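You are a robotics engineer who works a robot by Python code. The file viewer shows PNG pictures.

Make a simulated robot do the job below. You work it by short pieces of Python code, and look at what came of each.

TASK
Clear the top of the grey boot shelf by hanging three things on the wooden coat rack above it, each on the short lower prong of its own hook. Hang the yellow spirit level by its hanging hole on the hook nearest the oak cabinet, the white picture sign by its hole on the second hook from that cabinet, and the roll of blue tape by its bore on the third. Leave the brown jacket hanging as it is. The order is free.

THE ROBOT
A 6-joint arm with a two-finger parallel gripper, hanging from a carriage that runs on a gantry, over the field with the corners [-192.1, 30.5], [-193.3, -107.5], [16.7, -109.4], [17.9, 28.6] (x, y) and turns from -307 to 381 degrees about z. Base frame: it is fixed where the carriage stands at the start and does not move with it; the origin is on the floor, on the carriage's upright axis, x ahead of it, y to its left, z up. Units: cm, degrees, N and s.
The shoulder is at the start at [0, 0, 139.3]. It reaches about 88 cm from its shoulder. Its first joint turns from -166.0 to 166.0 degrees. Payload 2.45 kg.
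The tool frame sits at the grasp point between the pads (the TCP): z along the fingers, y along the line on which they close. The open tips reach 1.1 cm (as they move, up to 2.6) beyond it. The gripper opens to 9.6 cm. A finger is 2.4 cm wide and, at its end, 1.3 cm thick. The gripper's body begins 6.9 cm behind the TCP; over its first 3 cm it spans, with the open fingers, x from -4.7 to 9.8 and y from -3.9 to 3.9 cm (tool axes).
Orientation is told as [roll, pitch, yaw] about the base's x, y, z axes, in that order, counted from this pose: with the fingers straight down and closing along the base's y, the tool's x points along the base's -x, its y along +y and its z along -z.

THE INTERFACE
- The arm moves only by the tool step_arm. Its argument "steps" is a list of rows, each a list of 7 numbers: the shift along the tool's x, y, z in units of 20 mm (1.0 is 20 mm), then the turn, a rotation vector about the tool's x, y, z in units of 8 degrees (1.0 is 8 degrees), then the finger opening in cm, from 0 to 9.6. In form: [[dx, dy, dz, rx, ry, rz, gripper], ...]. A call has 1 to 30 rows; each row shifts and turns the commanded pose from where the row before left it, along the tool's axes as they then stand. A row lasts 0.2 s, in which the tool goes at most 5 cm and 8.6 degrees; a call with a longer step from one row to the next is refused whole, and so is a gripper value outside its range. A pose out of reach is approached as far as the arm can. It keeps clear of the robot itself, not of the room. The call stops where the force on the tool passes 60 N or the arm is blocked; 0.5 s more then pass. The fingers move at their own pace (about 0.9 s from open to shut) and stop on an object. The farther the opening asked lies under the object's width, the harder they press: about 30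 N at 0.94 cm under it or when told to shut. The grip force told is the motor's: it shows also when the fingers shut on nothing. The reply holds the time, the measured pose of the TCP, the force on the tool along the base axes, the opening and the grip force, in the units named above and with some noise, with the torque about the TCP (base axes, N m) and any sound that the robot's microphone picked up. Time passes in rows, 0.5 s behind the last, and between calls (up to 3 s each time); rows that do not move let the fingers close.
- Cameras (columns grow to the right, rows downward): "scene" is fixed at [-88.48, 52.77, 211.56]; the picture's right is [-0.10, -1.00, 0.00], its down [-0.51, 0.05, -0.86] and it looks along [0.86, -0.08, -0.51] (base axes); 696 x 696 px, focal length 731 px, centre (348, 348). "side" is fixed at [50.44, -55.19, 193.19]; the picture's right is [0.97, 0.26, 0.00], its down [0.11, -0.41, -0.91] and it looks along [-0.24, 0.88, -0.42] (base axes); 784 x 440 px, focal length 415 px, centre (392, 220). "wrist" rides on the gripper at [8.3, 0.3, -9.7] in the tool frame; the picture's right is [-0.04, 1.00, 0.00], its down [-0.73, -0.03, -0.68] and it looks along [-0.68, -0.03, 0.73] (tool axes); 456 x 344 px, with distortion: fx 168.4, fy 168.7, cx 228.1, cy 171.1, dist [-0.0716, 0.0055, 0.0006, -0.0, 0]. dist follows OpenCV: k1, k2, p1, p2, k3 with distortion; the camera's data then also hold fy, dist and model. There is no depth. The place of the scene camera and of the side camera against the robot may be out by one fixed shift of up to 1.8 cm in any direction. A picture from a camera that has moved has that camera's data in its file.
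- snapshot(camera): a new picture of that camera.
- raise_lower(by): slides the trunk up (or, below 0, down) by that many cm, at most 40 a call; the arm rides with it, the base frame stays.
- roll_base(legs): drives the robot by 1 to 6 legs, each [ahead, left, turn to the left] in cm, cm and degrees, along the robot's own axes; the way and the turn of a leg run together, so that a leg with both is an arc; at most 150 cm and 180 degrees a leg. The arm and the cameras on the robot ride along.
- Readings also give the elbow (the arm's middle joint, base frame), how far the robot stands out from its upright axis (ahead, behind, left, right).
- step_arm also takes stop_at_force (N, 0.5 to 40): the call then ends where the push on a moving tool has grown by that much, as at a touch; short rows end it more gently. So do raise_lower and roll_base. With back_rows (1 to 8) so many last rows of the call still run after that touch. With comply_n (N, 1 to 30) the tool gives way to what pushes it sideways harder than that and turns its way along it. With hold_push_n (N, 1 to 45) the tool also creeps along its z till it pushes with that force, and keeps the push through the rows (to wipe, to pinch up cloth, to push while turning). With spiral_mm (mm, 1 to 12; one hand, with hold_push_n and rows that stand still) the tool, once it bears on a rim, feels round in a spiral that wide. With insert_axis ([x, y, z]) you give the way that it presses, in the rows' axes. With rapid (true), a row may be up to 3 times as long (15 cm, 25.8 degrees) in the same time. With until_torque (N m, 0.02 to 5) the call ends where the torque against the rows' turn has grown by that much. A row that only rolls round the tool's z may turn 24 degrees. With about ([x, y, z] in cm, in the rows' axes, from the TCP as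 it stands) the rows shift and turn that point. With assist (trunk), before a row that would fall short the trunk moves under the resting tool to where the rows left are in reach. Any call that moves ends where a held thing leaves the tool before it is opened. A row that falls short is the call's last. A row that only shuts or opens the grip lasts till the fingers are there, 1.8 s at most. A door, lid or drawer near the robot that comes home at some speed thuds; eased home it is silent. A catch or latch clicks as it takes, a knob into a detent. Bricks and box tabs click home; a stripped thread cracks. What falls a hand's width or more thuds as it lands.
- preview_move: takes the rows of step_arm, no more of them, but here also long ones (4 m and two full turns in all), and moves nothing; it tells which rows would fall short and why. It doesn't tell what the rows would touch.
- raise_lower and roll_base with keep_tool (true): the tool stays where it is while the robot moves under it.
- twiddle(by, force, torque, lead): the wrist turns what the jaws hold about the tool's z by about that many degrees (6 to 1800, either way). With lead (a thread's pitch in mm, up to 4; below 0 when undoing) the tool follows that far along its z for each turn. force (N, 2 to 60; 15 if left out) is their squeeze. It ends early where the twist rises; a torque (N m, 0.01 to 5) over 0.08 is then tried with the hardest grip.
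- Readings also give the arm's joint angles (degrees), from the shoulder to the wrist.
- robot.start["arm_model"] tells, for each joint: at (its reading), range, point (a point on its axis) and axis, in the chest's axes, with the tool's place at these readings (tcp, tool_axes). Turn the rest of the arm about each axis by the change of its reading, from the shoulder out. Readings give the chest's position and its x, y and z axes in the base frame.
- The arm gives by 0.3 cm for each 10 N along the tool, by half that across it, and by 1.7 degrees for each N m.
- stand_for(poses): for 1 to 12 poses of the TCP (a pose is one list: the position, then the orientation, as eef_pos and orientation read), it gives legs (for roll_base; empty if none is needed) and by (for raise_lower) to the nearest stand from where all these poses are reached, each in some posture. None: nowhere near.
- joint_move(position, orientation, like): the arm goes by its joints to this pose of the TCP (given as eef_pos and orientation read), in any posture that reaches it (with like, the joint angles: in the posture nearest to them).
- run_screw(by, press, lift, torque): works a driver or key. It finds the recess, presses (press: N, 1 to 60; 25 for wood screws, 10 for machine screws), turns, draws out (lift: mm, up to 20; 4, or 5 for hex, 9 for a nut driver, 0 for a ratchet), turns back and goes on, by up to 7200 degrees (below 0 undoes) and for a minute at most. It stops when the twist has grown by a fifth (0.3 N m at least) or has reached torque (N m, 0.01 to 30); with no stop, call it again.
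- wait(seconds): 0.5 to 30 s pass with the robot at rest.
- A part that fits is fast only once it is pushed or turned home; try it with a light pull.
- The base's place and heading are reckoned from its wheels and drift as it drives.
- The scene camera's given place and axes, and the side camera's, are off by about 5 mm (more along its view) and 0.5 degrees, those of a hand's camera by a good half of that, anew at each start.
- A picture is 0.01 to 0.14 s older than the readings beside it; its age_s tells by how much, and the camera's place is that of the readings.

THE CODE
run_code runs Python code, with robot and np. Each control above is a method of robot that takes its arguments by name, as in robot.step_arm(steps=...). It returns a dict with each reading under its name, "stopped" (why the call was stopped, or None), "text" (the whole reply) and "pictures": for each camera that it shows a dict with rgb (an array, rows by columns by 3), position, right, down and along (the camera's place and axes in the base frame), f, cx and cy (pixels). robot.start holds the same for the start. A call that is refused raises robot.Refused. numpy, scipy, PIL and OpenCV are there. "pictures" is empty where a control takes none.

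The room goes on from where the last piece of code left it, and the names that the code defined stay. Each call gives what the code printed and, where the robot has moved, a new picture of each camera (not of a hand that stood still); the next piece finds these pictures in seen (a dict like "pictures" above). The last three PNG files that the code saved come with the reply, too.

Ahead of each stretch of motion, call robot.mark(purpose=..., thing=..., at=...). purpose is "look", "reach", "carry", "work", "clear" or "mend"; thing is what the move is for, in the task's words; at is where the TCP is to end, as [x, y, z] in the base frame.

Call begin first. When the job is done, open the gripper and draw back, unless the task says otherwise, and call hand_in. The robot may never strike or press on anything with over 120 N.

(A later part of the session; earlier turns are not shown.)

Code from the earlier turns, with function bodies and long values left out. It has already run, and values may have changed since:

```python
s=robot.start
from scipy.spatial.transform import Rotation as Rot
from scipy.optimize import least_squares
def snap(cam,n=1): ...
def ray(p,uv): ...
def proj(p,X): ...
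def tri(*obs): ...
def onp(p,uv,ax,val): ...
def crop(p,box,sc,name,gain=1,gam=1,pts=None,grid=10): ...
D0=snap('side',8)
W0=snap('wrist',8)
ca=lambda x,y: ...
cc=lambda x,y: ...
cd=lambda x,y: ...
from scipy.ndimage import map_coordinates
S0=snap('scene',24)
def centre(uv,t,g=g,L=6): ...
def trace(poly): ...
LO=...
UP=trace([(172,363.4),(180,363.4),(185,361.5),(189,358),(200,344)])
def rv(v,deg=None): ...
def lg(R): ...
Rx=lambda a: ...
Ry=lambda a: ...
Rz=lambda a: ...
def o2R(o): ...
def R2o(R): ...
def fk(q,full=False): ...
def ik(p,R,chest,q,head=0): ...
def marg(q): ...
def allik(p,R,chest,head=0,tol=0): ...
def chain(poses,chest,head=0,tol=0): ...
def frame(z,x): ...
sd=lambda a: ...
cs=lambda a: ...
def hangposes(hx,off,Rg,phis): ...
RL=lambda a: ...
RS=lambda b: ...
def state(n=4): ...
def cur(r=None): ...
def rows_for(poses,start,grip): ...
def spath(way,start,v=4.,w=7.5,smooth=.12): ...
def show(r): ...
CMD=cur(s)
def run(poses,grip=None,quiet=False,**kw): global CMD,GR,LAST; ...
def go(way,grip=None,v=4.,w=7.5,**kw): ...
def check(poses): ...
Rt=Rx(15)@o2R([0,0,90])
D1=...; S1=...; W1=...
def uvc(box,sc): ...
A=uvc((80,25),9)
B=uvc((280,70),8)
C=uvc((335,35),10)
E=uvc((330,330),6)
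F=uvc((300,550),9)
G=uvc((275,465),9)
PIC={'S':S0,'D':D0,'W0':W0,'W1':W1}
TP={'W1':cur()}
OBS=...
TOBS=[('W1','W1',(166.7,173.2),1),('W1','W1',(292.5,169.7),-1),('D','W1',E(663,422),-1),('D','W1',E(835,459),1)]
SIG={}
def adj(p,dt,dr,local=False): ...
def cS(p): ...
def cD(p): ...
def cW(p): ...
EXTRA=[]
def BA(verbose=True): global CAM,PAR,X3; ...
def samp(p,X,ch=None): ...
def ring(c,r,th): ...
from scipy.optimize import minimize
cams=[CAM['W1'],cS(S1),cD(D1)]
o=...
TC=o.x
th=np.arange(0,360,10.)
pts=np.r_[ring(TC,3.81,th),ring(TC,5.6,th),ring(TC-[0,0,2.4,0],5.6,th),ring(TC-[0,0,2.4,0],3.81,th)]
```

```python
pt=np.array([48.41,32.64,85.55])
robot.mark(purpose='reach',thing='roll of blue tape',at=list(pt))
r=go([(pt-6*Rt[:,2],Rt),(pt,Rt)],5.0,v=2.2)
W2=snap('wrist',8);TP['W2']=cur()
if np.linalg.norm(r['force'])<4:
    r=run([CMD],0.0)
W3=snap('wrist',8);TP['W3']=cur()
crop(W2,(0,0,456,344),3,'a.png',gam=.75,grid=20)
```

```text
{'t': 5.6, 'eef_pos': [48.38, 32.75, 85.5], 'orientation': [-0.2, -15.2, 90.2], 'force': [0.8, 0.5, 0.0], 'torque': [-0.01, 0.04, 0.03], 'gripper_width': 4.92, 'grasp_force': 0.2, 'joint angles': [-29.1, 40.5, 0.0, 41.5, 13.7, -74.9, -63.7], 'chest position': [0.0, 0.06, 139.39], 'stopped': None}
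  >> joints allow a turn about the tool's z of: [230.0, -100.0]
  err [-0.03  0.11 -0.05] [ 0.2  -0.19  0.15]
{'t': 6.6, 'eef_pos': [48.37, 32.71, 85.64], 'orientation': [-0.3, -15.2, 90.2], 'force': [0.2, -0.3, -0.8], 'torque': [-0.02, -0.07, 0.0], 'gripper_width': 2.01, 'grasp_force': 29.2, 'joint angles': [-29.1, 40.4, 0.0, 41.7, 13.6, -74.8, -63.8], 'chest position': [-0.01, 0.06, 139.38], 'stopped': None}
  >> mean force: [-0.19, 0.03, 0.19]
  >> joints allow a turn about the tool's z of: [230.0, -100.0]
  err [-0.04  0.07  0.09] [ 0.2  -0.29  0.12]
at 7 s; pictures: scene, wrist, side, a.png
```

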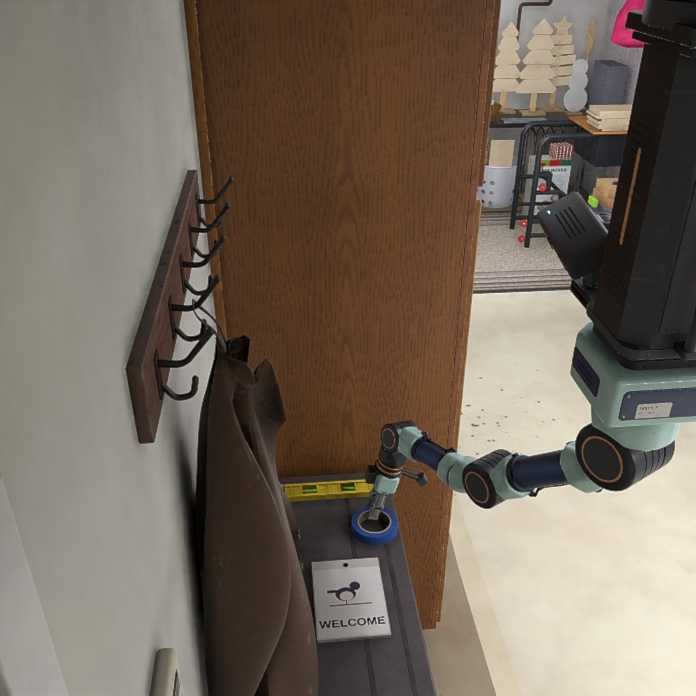

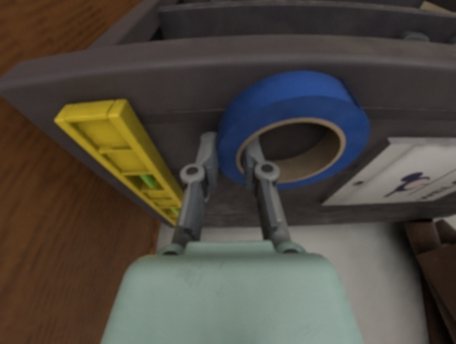

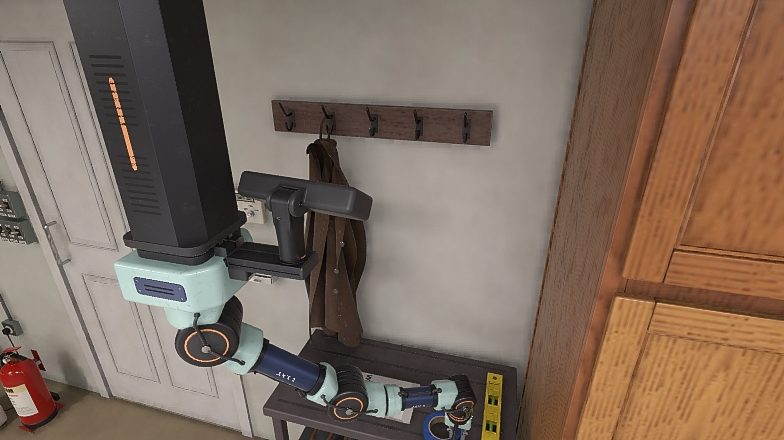

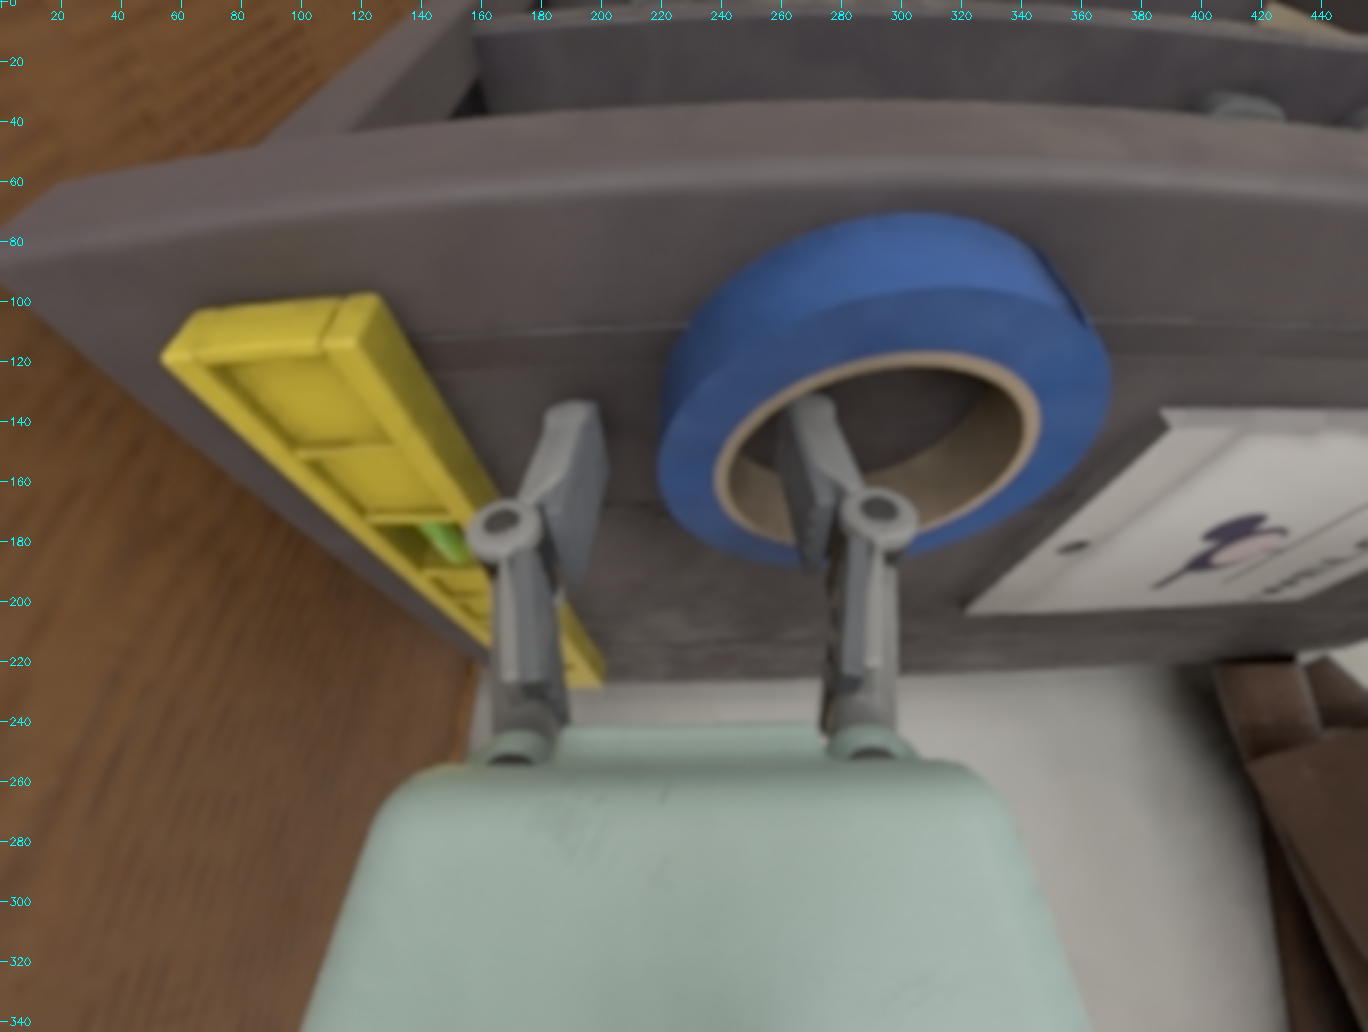

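```python
crop(W2,(45,85,215,240),7,'a.png',gam=.7);crop(W2,(310,125,456,215),9,'b.png',gam=.7)
```

```text
at 7 s; pictures: a.png, b.png
```

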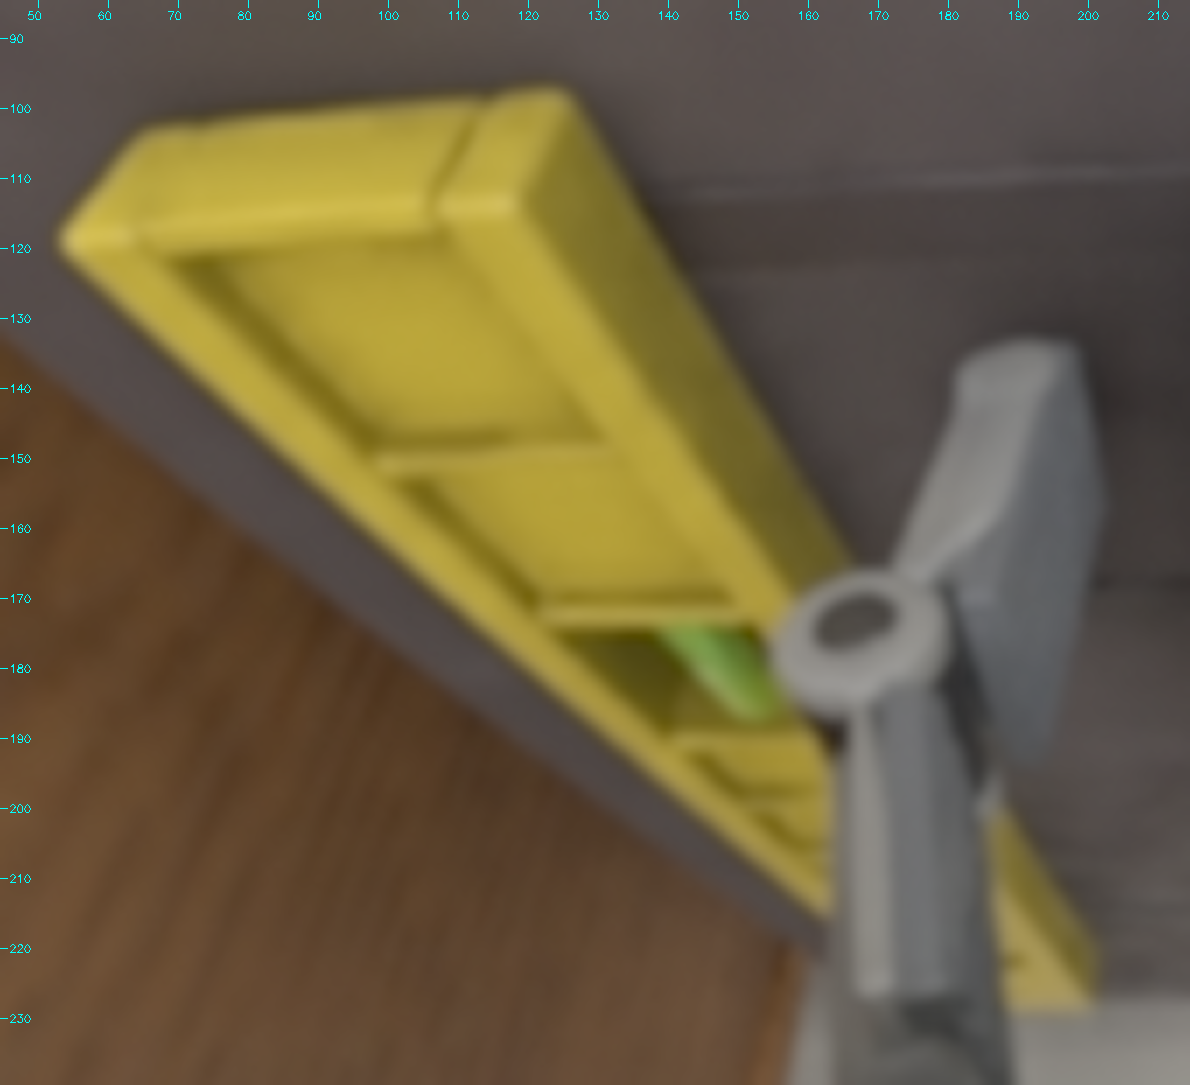

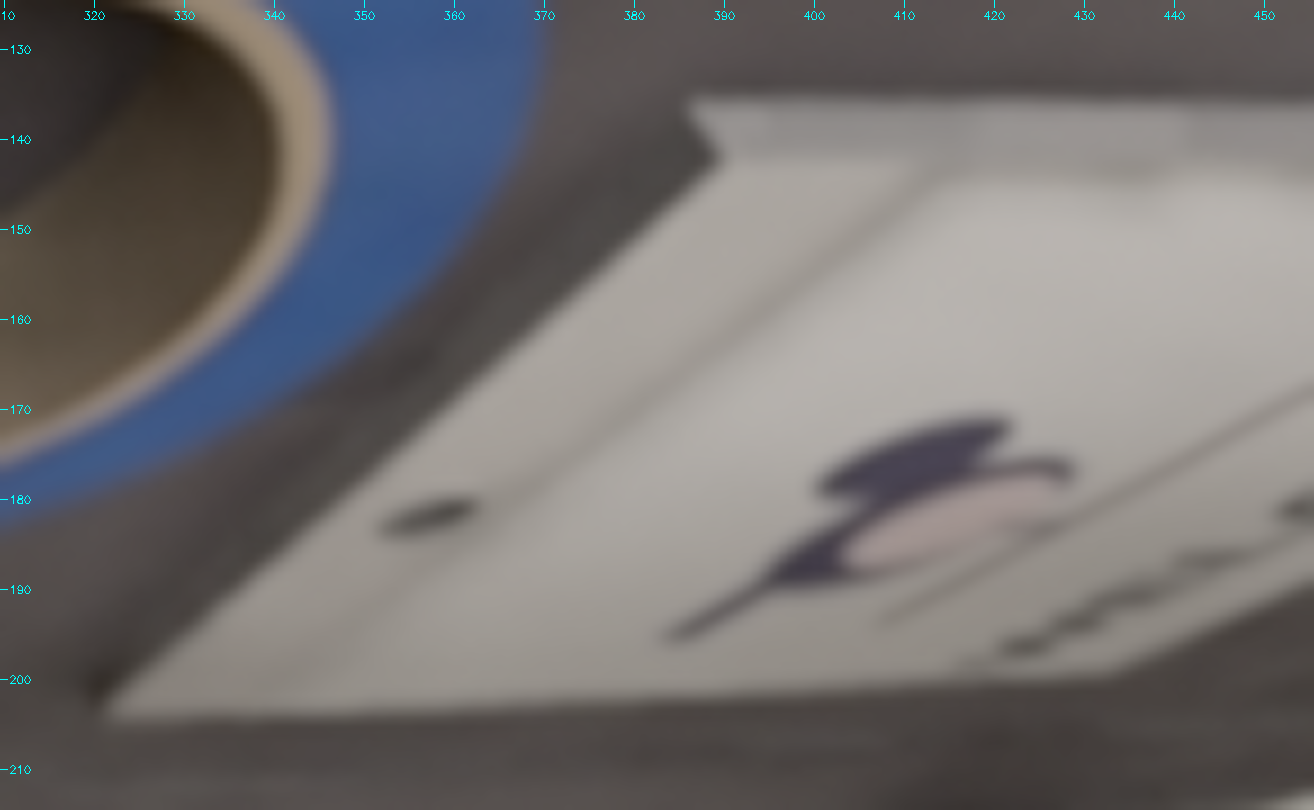

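```python
A2=uvc((45,85),7);B2=uvc((310,125),9);PIC['W2']=W2
for n,uv in dict(shole=B2(429,519),sTL=B2(96,719),sTR=B2(724,158),sBL=B2(1115,674),head=B2(914,458),lv1=A2(56,240),lv2=A2(518,198),lv3=A2(569,88),lv4=A2(144,130)).items():OBS[n]['W2']=uv
OBS['sTRb']={'W1':B(297,102),'W2':B2(686,97)}
OBS['lv5']={'W2':A2(1096,1007),'D':(487.2,371.8),'W1':(202.3,180.3)}
OBS['lhole']={'W2':A2(1005,961),'D':(494.3,377.5)};SIG['lhole']=2
BA()
th=np.arange(0,360,6.);cams=[CAM['W1'],cS(S1),cD(D1),CAM['W2']]
o=minimize(lambda x:-sum(np.clip(samp(p,ring(x[:3],x[3],th),[2,0,-1]),0,255).mean() for p in cams),TC,method='Nelder-Mead',options=dict(initial_simplex=TC+np.r_[np.zeros((1,4)),np.eye(4)*.1]));print(o.x)
o=minimize(lambda x:-sum(samp(p,ring(x[:3],x[3],th),[1,0,0]).mean() for p in cams),TC,method='Nelder-Mead',options=dict(initial_simplex=TC+np.r_[np.zeros((1,4)),np.eye(4)*.1]));TC=o.x;print(TC)
th=np.arange(0,360,10.)
pts=np.r_[ring(TC,3.81,th),ring(TC,5.6,th),ring(TC-[0,0,2.5,0],5.6,th),ring(TC-[0,0,2.5,0],3.81,th)]
crop(W2,(205,60,380,200),6,'a.png',gam=.7,pts=proj(CAM['W2'],pts));crop(W3,(205,60,380,200),6,'b.png',gam=.7,pts=proj(cW(W3),pts))
```

```text
rms 0.5867961941529563 max 2.9542315938179797 [ 0.98  0.69  0.18 -0.06  0.    0.16 -0.19 -0.36 -0.36  0.17  0.08 -0.14  0.07 -0.1  -0.13  0.04  0.01  0.01 -0.34 -0.32  0.01] [ 1.14 -3.93 -2.1 ]
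shole [32.31 41.29 83.28] [0.09 0.14 0.2 ]
sTL [33.98 49.09 83.28] [0.1  0.16 0.21]
sTR [33.93 33.47 83.27] [0.08 0.13 0.2 ]
sBL [12.42 49.18 83.29] [0.14 0.16 0.21]
sBR [12.39 33.69 83.28] [0.14 0.14 0.21]
head [25.9  39.84 83.29] [0.11 0.14 0.21]
foot [20.94 42.24 83.29] [0.13 0.16 0.21]
lv1 [60.36 28.67 84.29] [0.13 0.13 0.23]
lv2 [55.21 28.58 84.4 ] [0.11 0.14 0.24]
lv3 [55.3  28.59 82.75] [0.1  0.14 0.25]
lv4 [60.22 28.6  82.68] [0.14 0.14 0.25]
shc [64.98 26.69 82.41] [0.19 0.14 0.3 ]
up1 [ 41.21  60.8  172.28] [0.21 0.32 0.38]
up2 [ 27.26  60.9  172.27] [0.21 0.32 0.38]
up3 [ 13.31  61.01 172.27] [0.23 0.32 0.38]
up4 [ -0.64  61.12 172.27] [0.26 0.32 0.38]
up5 [-14.59  61.26 172.27] [0.29 0.32 0.38]
sTRb [33.84 33.53 82.41] [0.19 0.18 0.26]
lv5 [55.67 59.72 84.19] [0.14 0.41 0.31]
lhole [58.39 58.81 82.99] [0.25 0.67 0.45]
[43.68 33.1  84.96  3.88]
[43.68 33.11 84.97  3.92]
at 7 s; pictures: a.png, b.png
```

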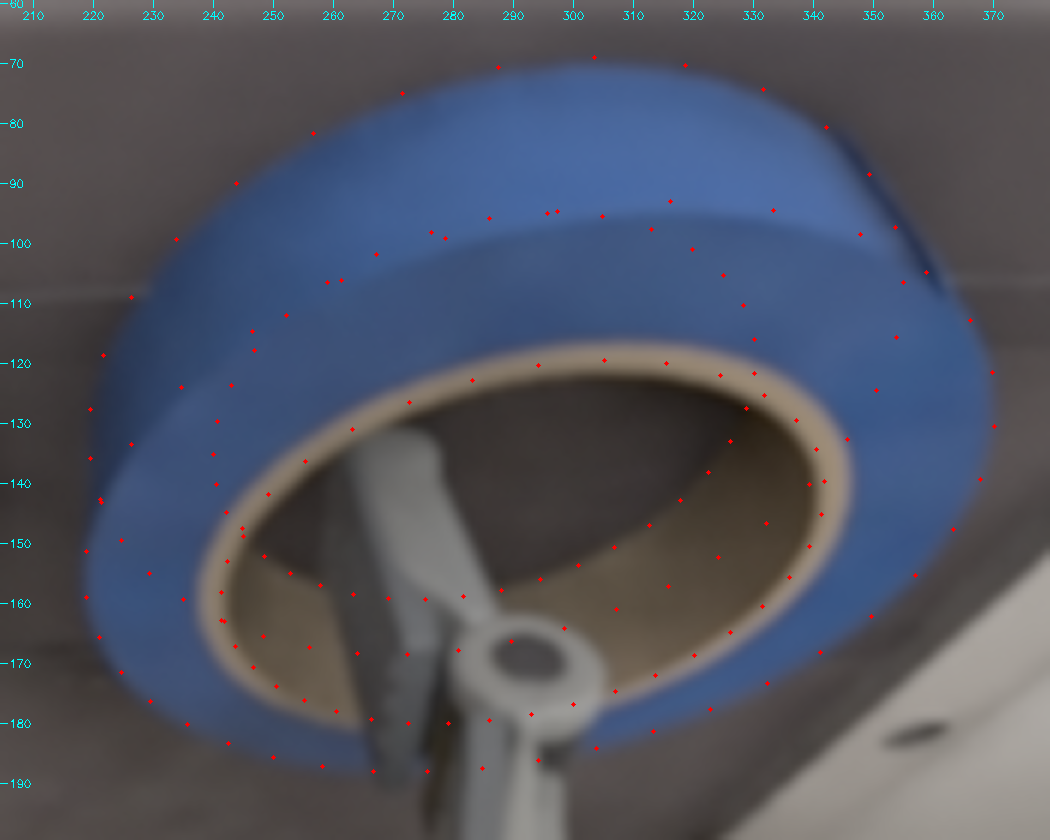

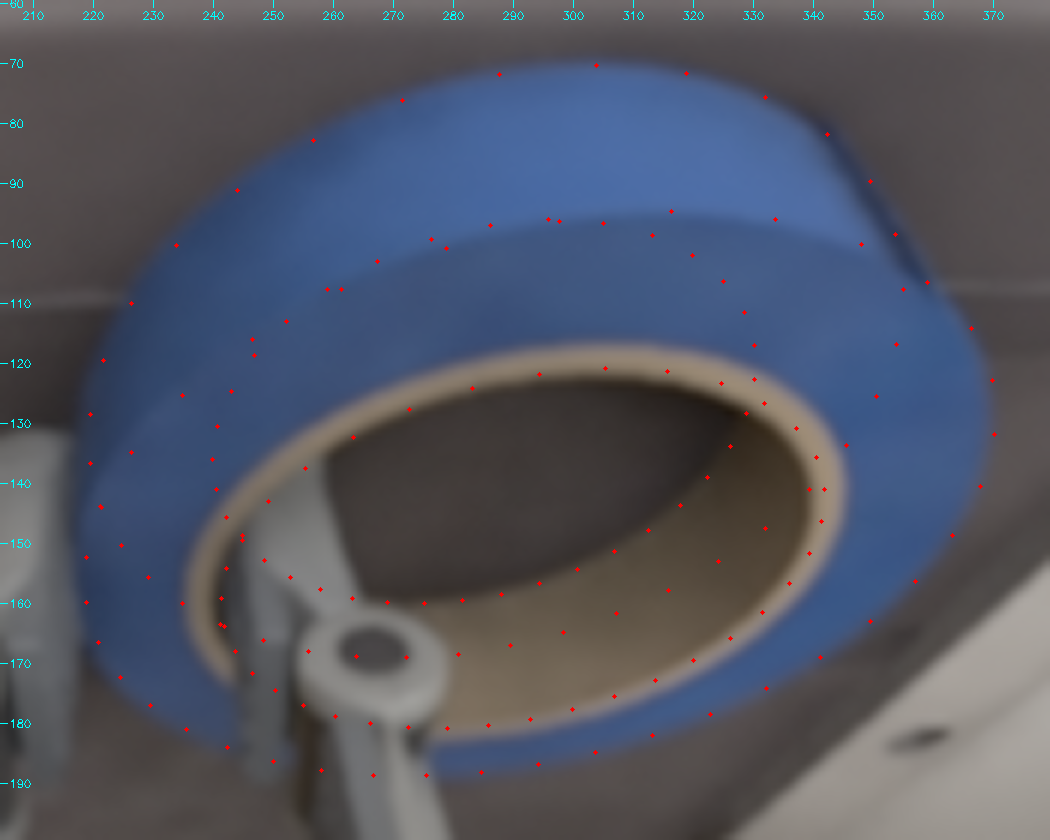

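```python
def hookmodel():
    global HLO,HUP,HTIP
    S=CAM['S'];x5=X3['up5'][0]+.02
    lo_=[(160.5,382.8),(162,384.5),(166,388.7)]+[tuple(a) for a in LO[:,:2]][:-1]+[(195,378.2)]
    up_=[(156,362.4),(164,363)]+[tuple(a) for a in UP[:,:2]]+[(211,329.5)]
    t=onp(S,lo_[-1],0,x5)
    HLO=np.array([onp(S,a,0,x5)-t for a in lo_]);HUP=np.array([onp(S,a,0,x5)-t for a in up_])
    HTIP={i:t+X3[f'up{i}']-X3['up5'] for i in range(1,6)}
hookmodel();print(HTIP)
offT=TP['W3'][0]-(TC[:3]+[0.08,4.7,-1.25]);print(offT)
def tapepose(c,phi): return (np.array(c)+Rx(phi)@offT,Rx(phi)@Rt)
gap=HTIP[3]+[0,.4,1.18]
pre=tapepose(gap+4.5*np.array([0,-cs(24),sd(24)]),66)
path=spath([(pt+[0,0,10],Rt),([36,38,125],Rx(35)@Rt),(pre[0]+[2,-7,-2],pre[1]),pre],CMD)
m=check(path)
print(robot.preview_move(steps=rows_for(path[1::2],CMD,0))['text'])
if m>0:
    robot.mark(purpose='carry',thing='roll of blue tape',at=list(tapepose(HTIP[3]+[0,1.9,-1],80)[0]))
    run(path)
    W4=snap('wrist',8);TP['W4']=cur();S4=snap('scene',8);D4=snap('side',8)
    crop(W4,(0,0,456,344),3,'a.png',gam=.75,grid=20);crop(S4,(150,200,330,340),6,'b.png',gam=.7)
```

```text
{1: array([ 41.23,  63.15, 165.83]), 2: array([ 27.28,  63.26, 165.82]), 3: array([ 13.33,  63.36, 165.82]), 4: array([ -0.62,  63.47, 165.82]), 5: array([-14.57,  63.61, 165.82])}
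[ 4.61 -5.1   1.92]
check n 26 margin 0.9 maxjump 8.6 [ -62.   82.    0.  100.   28. -100.    1.]
every row is in reach
{'t': 12.4, 'eef_pos': [17.92, 55.81, 164.92], 'orientation': [-1.5, -81.1, 91.4], 'force': [-1.2, 0.8, -1.7], 'torque': [-0.01, -0.07, -0.02], 'gripper_width': 2.01, 'grasp_force': 29.7, 'joint angles': [-62.1, 81.8, 0.0, 99.8, 28.0, -100.3, 0.5], 'chest position': [-0.01, 0.05, 139.38], 'stopped': None}
  >> joints allow a turn about the tool's z of: [170.0, -170.0]
  err [-0.02 -0.01 -0.03] [ 0.1  -0.23 -0.08]
at 12 s; pictures: scene, wrist, side, a.png, b.png
```

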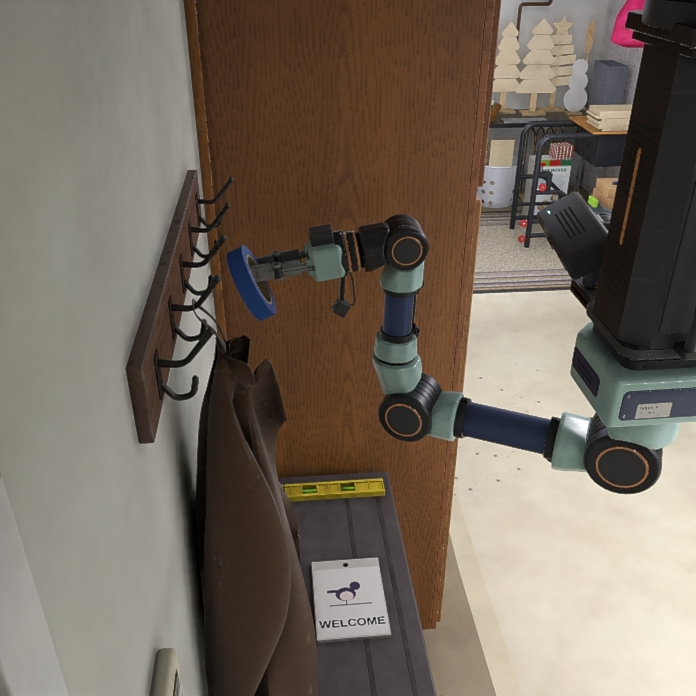

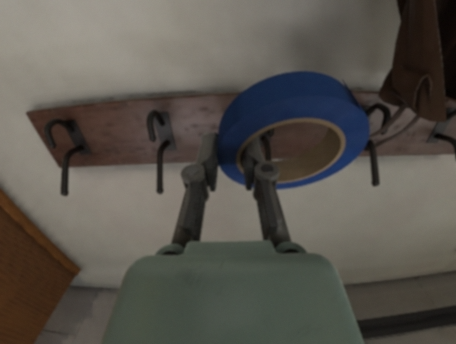

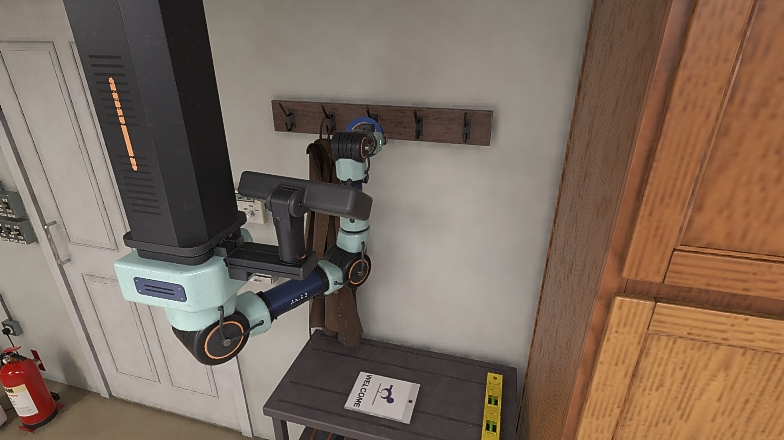

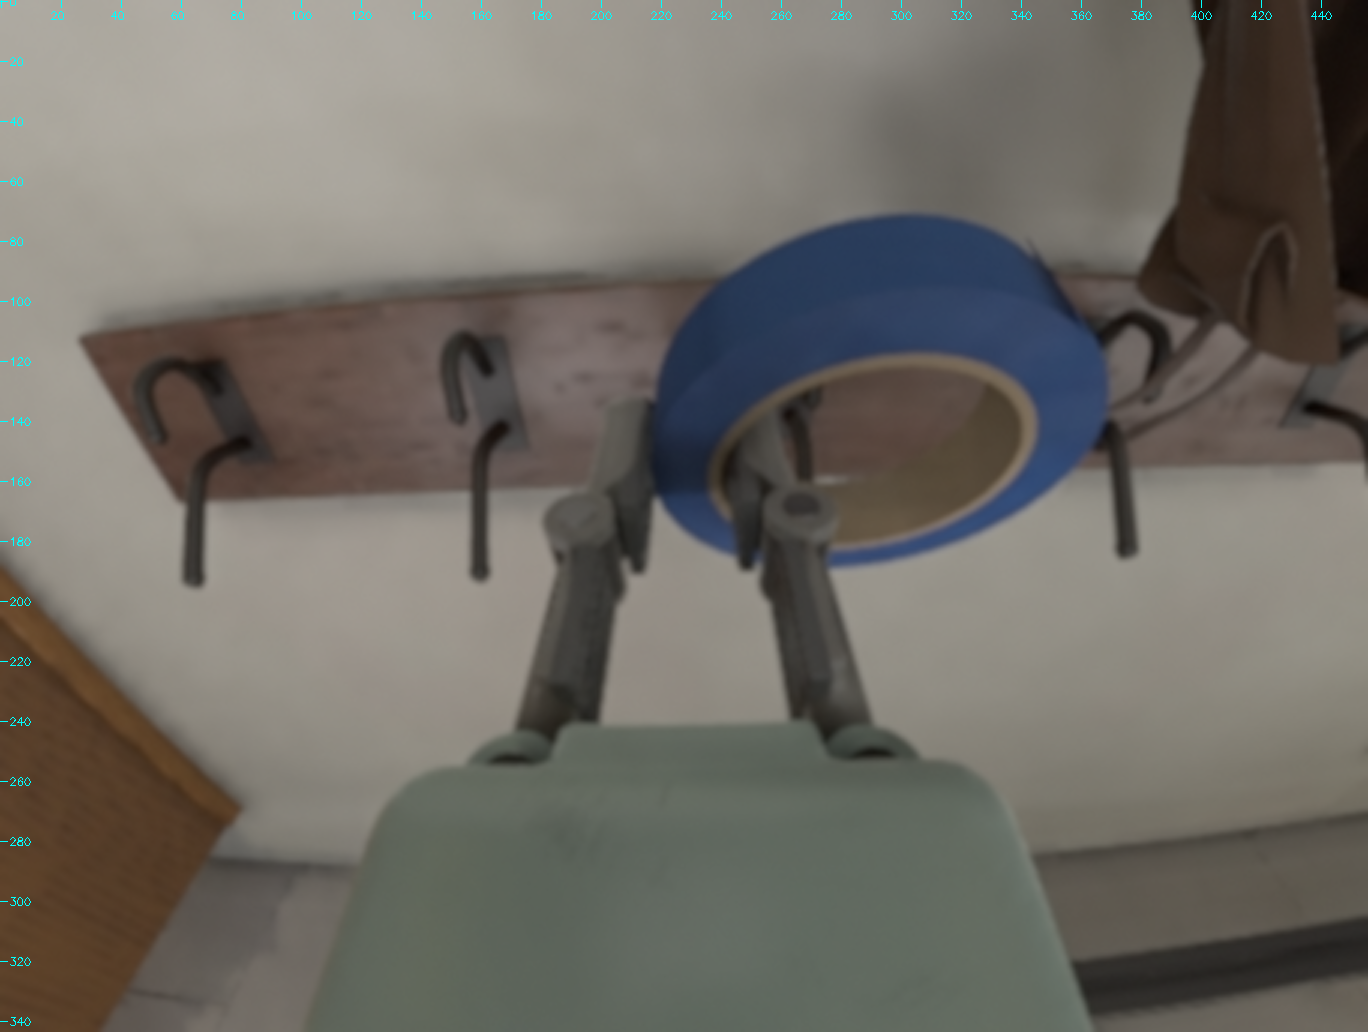

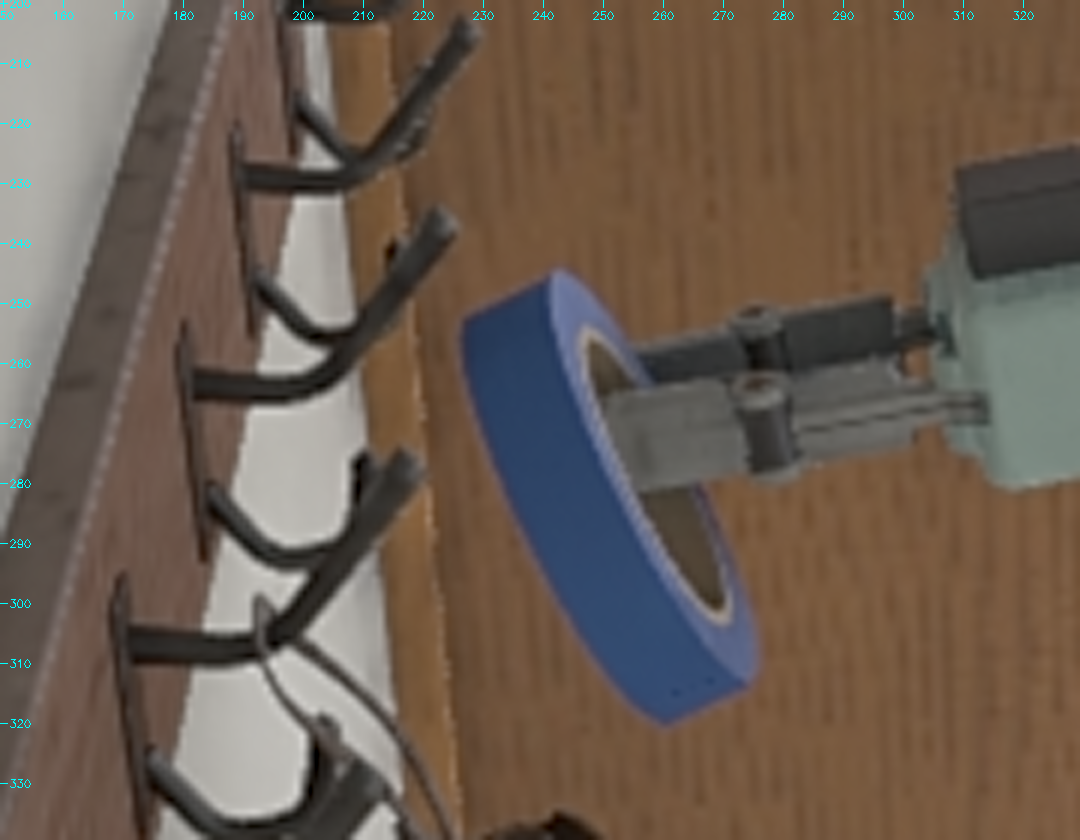

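```python
W4=snap('wrist',20);S4=snap('scene',16)
allh=lambda:np.concatenate([np.r_[HLO[::3],HLO[-1:],HUP[::3],HUP[-1:]]+HTIP[i] for i in range(1,6)])
pp=proj(cW(W4),allh())
crop(W4,(20,100,100,200),11,'a.png',gam=.6,pts=pp);crop(W4,(130,100,190,200),11,'b.png',gam=.6,pts=pp);crop(W4,(350,95,410,195),11,'c.png',gam=.6,pts=pp)
```

```text
at 12 s; pictures: a.png, b.png, c.png
```

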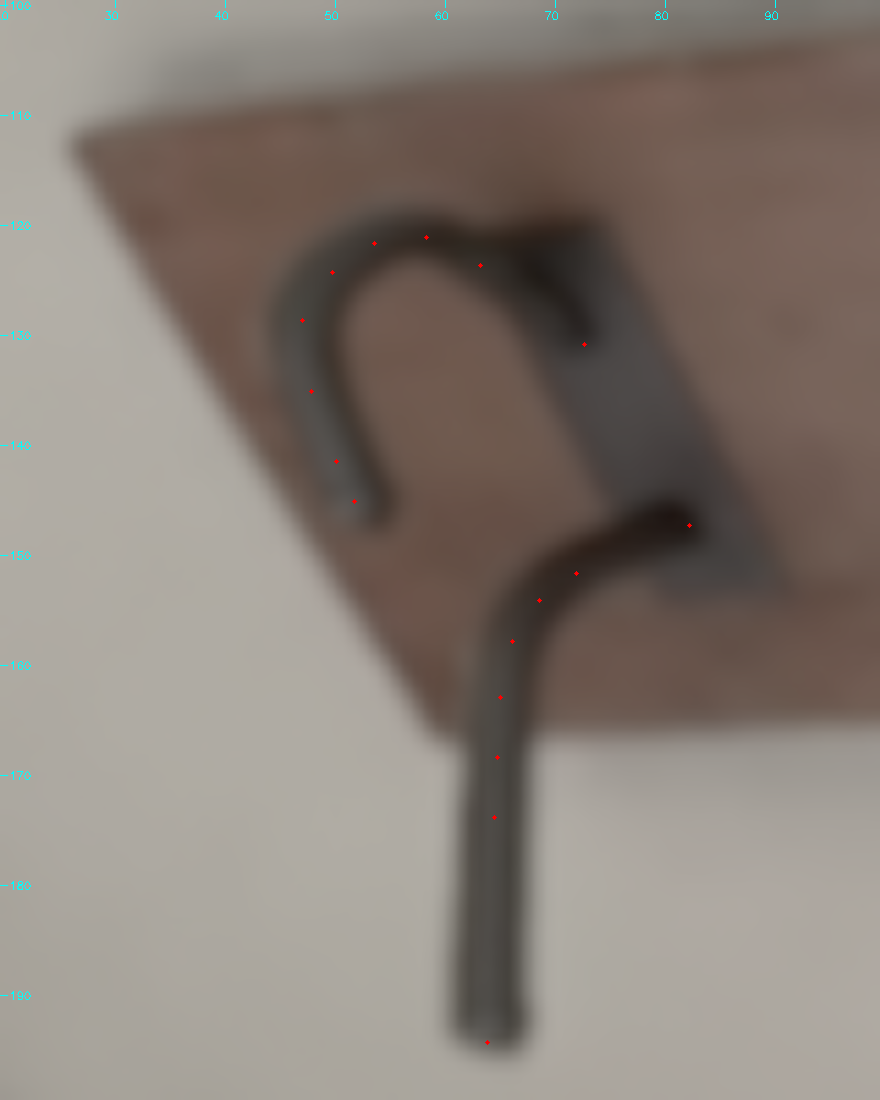

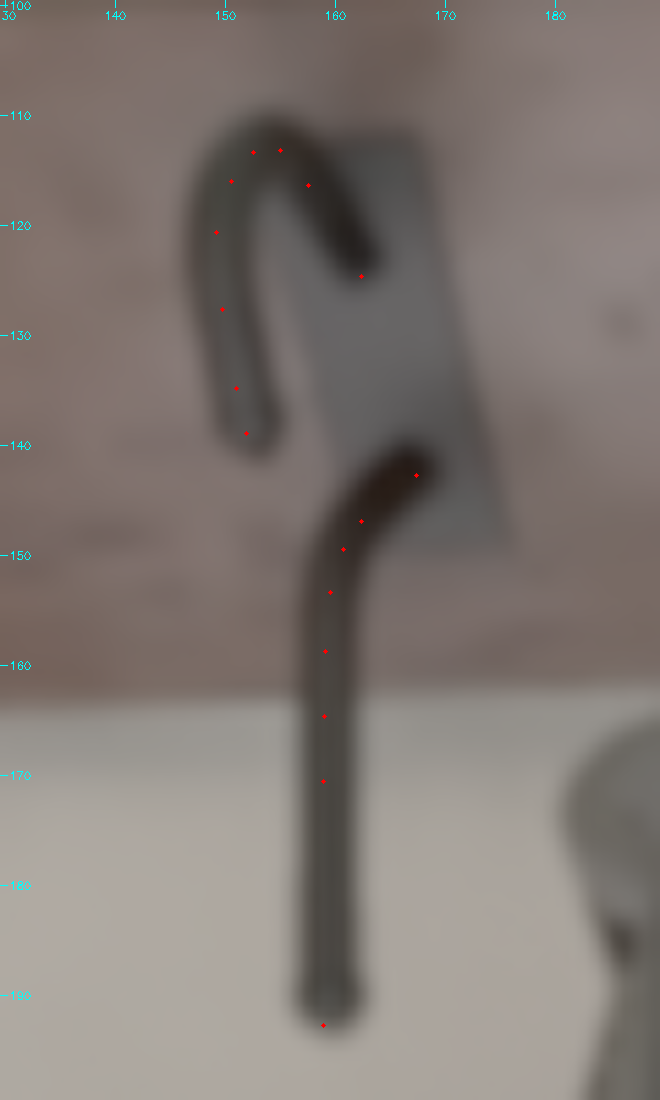

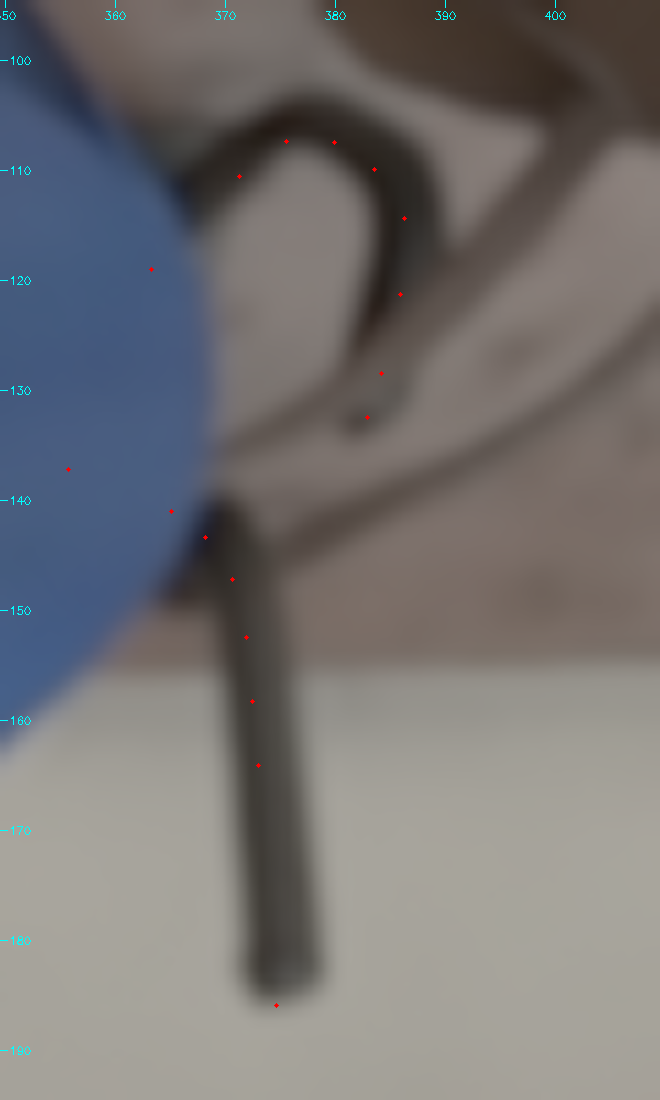

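```python
PIC['W4']=W4;PIC['S']=S0
a4=uvc((20,100),11);b4=uvc((130,100),11);c4=uvc((350,95),11)
OBS['up1']={'S':(230.9,178.4),'D':cc(1028,169),'W4':a4(490,1021)}
OBS['up2']={'S':(226.9,204.7),'D':cc(774,156),'W4':b4(329,998)}
OBS['up3']={'S':(222.9,236.7),'D':cc(537,144)}
OBS['up4']={'S':(216.9,277.4),'D':(321.7,106.0),'W4':c4(281,965)}
OBS['up5']={'S':(209.9,329.9),'D':(279.4,103.6)}
OBS['lo1']={'W4':a4(364,503),'S':(220.2,212.2)};SIG['lo1']=1.5
OBS['lo2']={'W4':b4(251,428),'S':(215.9,242.0)};SIG['lo2']=1.5
OBS['lo3']={'S':(210.5,277.2),'D':cc(549,245)}
OBS['lo4']={'S':(203.6,321.4),'D':(326.2,125.5),'W4':c4(375,405)}
OBS['lo5']={'S':(194.9,378.2),'D':(285.5,122.8)}
OBS['bBR']={'W4':a4(66,135),'D':cc(1148,327)}
OBS['bTR']={'W4':a4(437,742),'D':cc(1163,158),'S':ca(345,82)}
EXTRA.append(lambda X:np.concatenate([(X[f'lo{i}']-X[f'up{i}']-X['lo5']+X['up5'])/.02 for i in range(1,5)]+[[(X['lo5'][0]-X['up5'][0]-.02)/.02]]))
BA();hookmodel();print(HTIP)
th=np.r_[np.arange(0,360,6.)]
def tapeX(x,r,h,th,T):   # tape in the tool frame, via the pick frame
    P=np.c_[r*cs(th),r*sd(th),np.full(len(th),h)]@rv(np.radians([x[3],x[4],1e-9])).T+x[:3]
    return (P@Rt)@T[1].T+T[0]
x0=np.r_[TC[:3]+[.08,0,0]-TP['W3'][0],0,0]
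T4=(TP['W4'][0],TP['W4'][1])
th=np.arange(0,360,10.)
pts=np.concatenate([tapeX(x0,r_,h,th,T4) for r_ in(3.81,5.6) for h in(0,-2.45)])
crop(W4,(205,60,380,200),6,'a.png',gam=.7,pts=proj(CAM['W4'],pts));crop(S4,(200,235,290,330),11,'b.png',gam=.7,pts=proj(cS(S4),pts))
```

```text
rms 0.5660342532707079 max 3.001366066500424 [ 1.03  0.83 -0.15 -0.07  0.06  0.07 -0.23 -0.45 -0.44  0.18  0.03 -0.09  0.13 -0.1  -0.09  0.05  0.03 -0.   -0.3  -0.35  0.06] [ 1.16 -3.91 -2.14]
shole [32.33 41.29 83.31] [0.09 0.14 0.17]
sTL [34.   49.08 83.3 ] [0.09 0.16 0.18]
sTR [33.94 33.47 83.3 ] [0.08 0.12 0.17]
sBL [12.45 49.19 83.32] [0.12 0.15 0.18]
sBR [12.4  33.73 83.3 ] [0.13 0.13 0.18]
head [25.92 39.85 83.31] [0.11 0.14 0.17]
foot [20.96 42.26 83.31] [0.12 0.15 0.18]
lv1 [60.35 28.65 84.31] [0.13 0.13 0.2 ]
lv2 [55.21 28.57 84.42] [0.11 0.14 0.21]
lv3 [55.29 28.58 82.78] [0.1  0.14 0.22]
lv4 [60.22 28.59 82.69] [0.14 0.14 0.22]
shc [64.96 26.67 82.44] [0.18 0.14 0.27]
up1 [ 41.2   60.9  171.96] [0.1  0.18 0.11]
up2 [ 27.22  61.04 171.95] [0.09 0.18 0.11]
up3 [ 13.24  61.13 171.95] [0.1  0.18 0.12]
up4 [ -0.74  61.29 171.95] [0.12 0.18 0.11]
up5 [-14.71  61.4  171.95] [0.15 0.18 0.11]
sTRb [33.85 33.53 82.43] [0.18 0.18 0.23]
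lv5 [55.67 59.71 84.2 ] [0.12 0.38 0.28]
lhole [58.38 58.8  83.  ] [0.25 0.66 0.43]
lo1 [ 41.21  63.2  165.72] [0.11 0.18 0.11]
lo2 [ 27.23  63.34 165.71] [0.09 0.18 0.11]
lo3 [ 13.25  63.43 165.71] [0.1  0.18 0.11]
lo4 [ -0.73  63.58 165.71] [0.12 0.18 0.11]
lo5 [-14.7   63.69 165.71] [0.15 0.18 0.11]
bBR [ 48.22  67.64 162.05] [0.15 0.22 0.14]
bTR [ 48.08  67.54 171.68] [0.14 0.2  0.13]
{1: array([ 41.22,  63.17, 165.68]), 2: array([ 27.24,  63.31, 165.67]), 3: array([ 13.26,  63.4 , 165.68]), 4: array([ -0.72,  63.56, 165.67]), 5: array([-14.69,  63.67, 165.68])}
at 12 s; pictures: a.png, b.png
```

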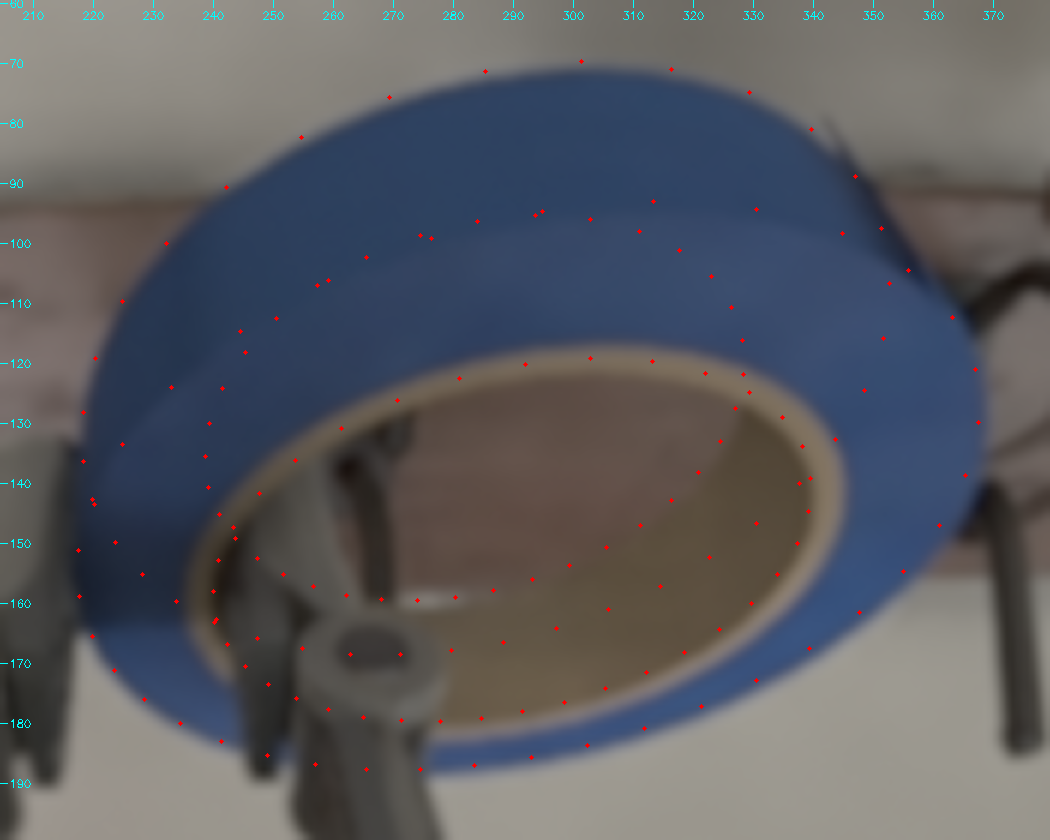

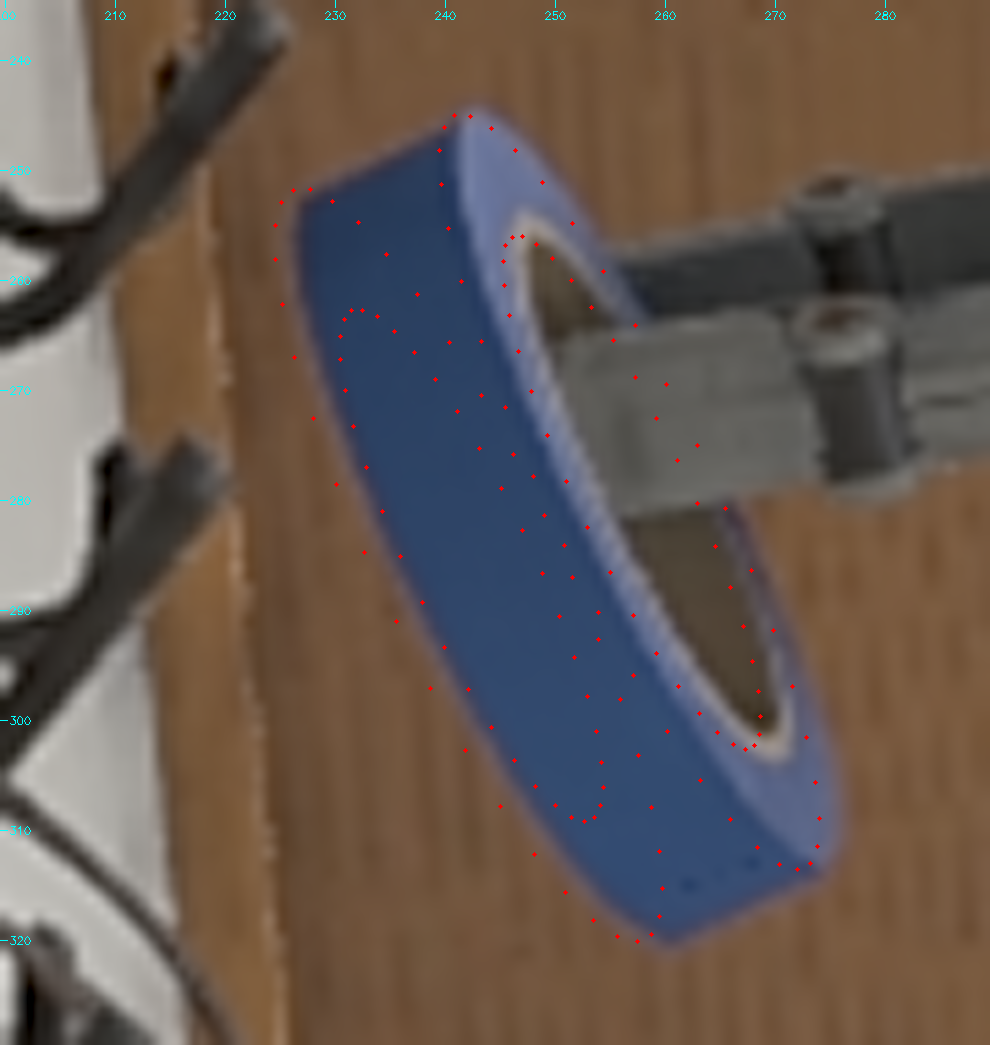

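```python
def intool(p,T):
    q=dict(p);q['position']=T[1].T@(p['position']-T[0])
    for k in('right','down','along'):q[k]=T[1].T@p[k]
    return q
for k,W in(('W1',W1),('W2',W2),('W3',W3),('W4',W4)):
    q=intool(W,TP[k]);print(q['position'],q['along']*100,q['right']*100)
qs=[intool(W,TP[k]) for k,W in(('W1',W1),('W2',W2),('W3',W3),('W4',W4))]+[intool(W0,cur(s))]
MP=np.mean([q['position'] for q in qs],0);MR=Rot.from_matrix([np.stack([q['right'],q['down'],q['along']],1) for q in qs]).mean().as_matrix()
def toolof(W):
    R=Rot.from_matrix(np.stack([W['right'],W['down'],W['along']],1)@MR.T).as_matrix();return W['position']-R@MP,R
T4=toolof(W4);print(T4[0],R2o(T4[1]),toolof(W3)[0],R2o(toolof(W3)[1]))
pv=onp(intool(cW(W4),T4),(267,168.3),0,1.16);print(pv)
for sy in(1,-1):print(proj(CAM['S'],T4[0]+T4[1]@(pv*[-1,sy,1])))
d=np.linalg.norm(HUP[:,1:],axis=1);print(d.min(),HUP[d.argmin()]);print(HLO[:,1:].T);print(HUP[:,1:].T)
```

```text
[ 8.37  0.23 -9.68] [-67.84  -2.76  73.41] [-4.36 99.91 -0.26]
[ 8.13  0.27 -9.86] [-67.67  -2.93  73.57] [-4.33 99.91 -0.  ]
[ 8.29  0.21 -9.65] [-67.78  -2.77  73.47] [-4.33 99.91 -0.22]
[ 8.28  0.21 -9.77] [-67.84  -2.69  73.41] [-4.07 99.92 -0.1 ]
[ 17.97  55.79 164.9 ] [ -2.25 -81.13  92.16] [48.43 32.7  85.53] [ -0.23 -15.2   90.17]
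[ 1.16  2.37 -2.06]
[[274.24 264.17]]
[[273.71 251.87]]
2.5081179119133608 [0.   1.04 2.28]
[[ 3.97  3.83  3.45  3.11  2.96  2.8   2.6   2.38  2.16  1.93  1.7   1.46  1.24  1.01  0.79  0.6   0.44  0.32  0.25  0.2   0.14  0.06  0.04  0.  ]
 [-0.38 -0.62 -1.23 -1.78 -1.97 -2.17 -2.32 -2.41 -2.46 -2.49 -2.46 -2.43 -2.37 -2.31 -2.19 -2.02 -1.82 -1.57 -1.3  -1.03 -0.76 -0.49 -0.22  0.  ]]
[[ 4.13  3.25  2.37  2.15  1.93  1.7   1.48  1.26  1.04  0.84  0.64  0.46  0.29  0.13 -0.03 -0.19 -0.35 -0.51 -0.66 -0.82 -0.98 -2.4 ]
 [ 2.4   2.26  2.13  2.11  2.09  2.11  2.15  2.2   2.28  2.39  2.53  2.7   2.89  3.09  3.29  3.49  3.68  3.88  4.08  4.28  4.47  6.31]]
at 12 s; pictures: none, as the robot has not moved
```

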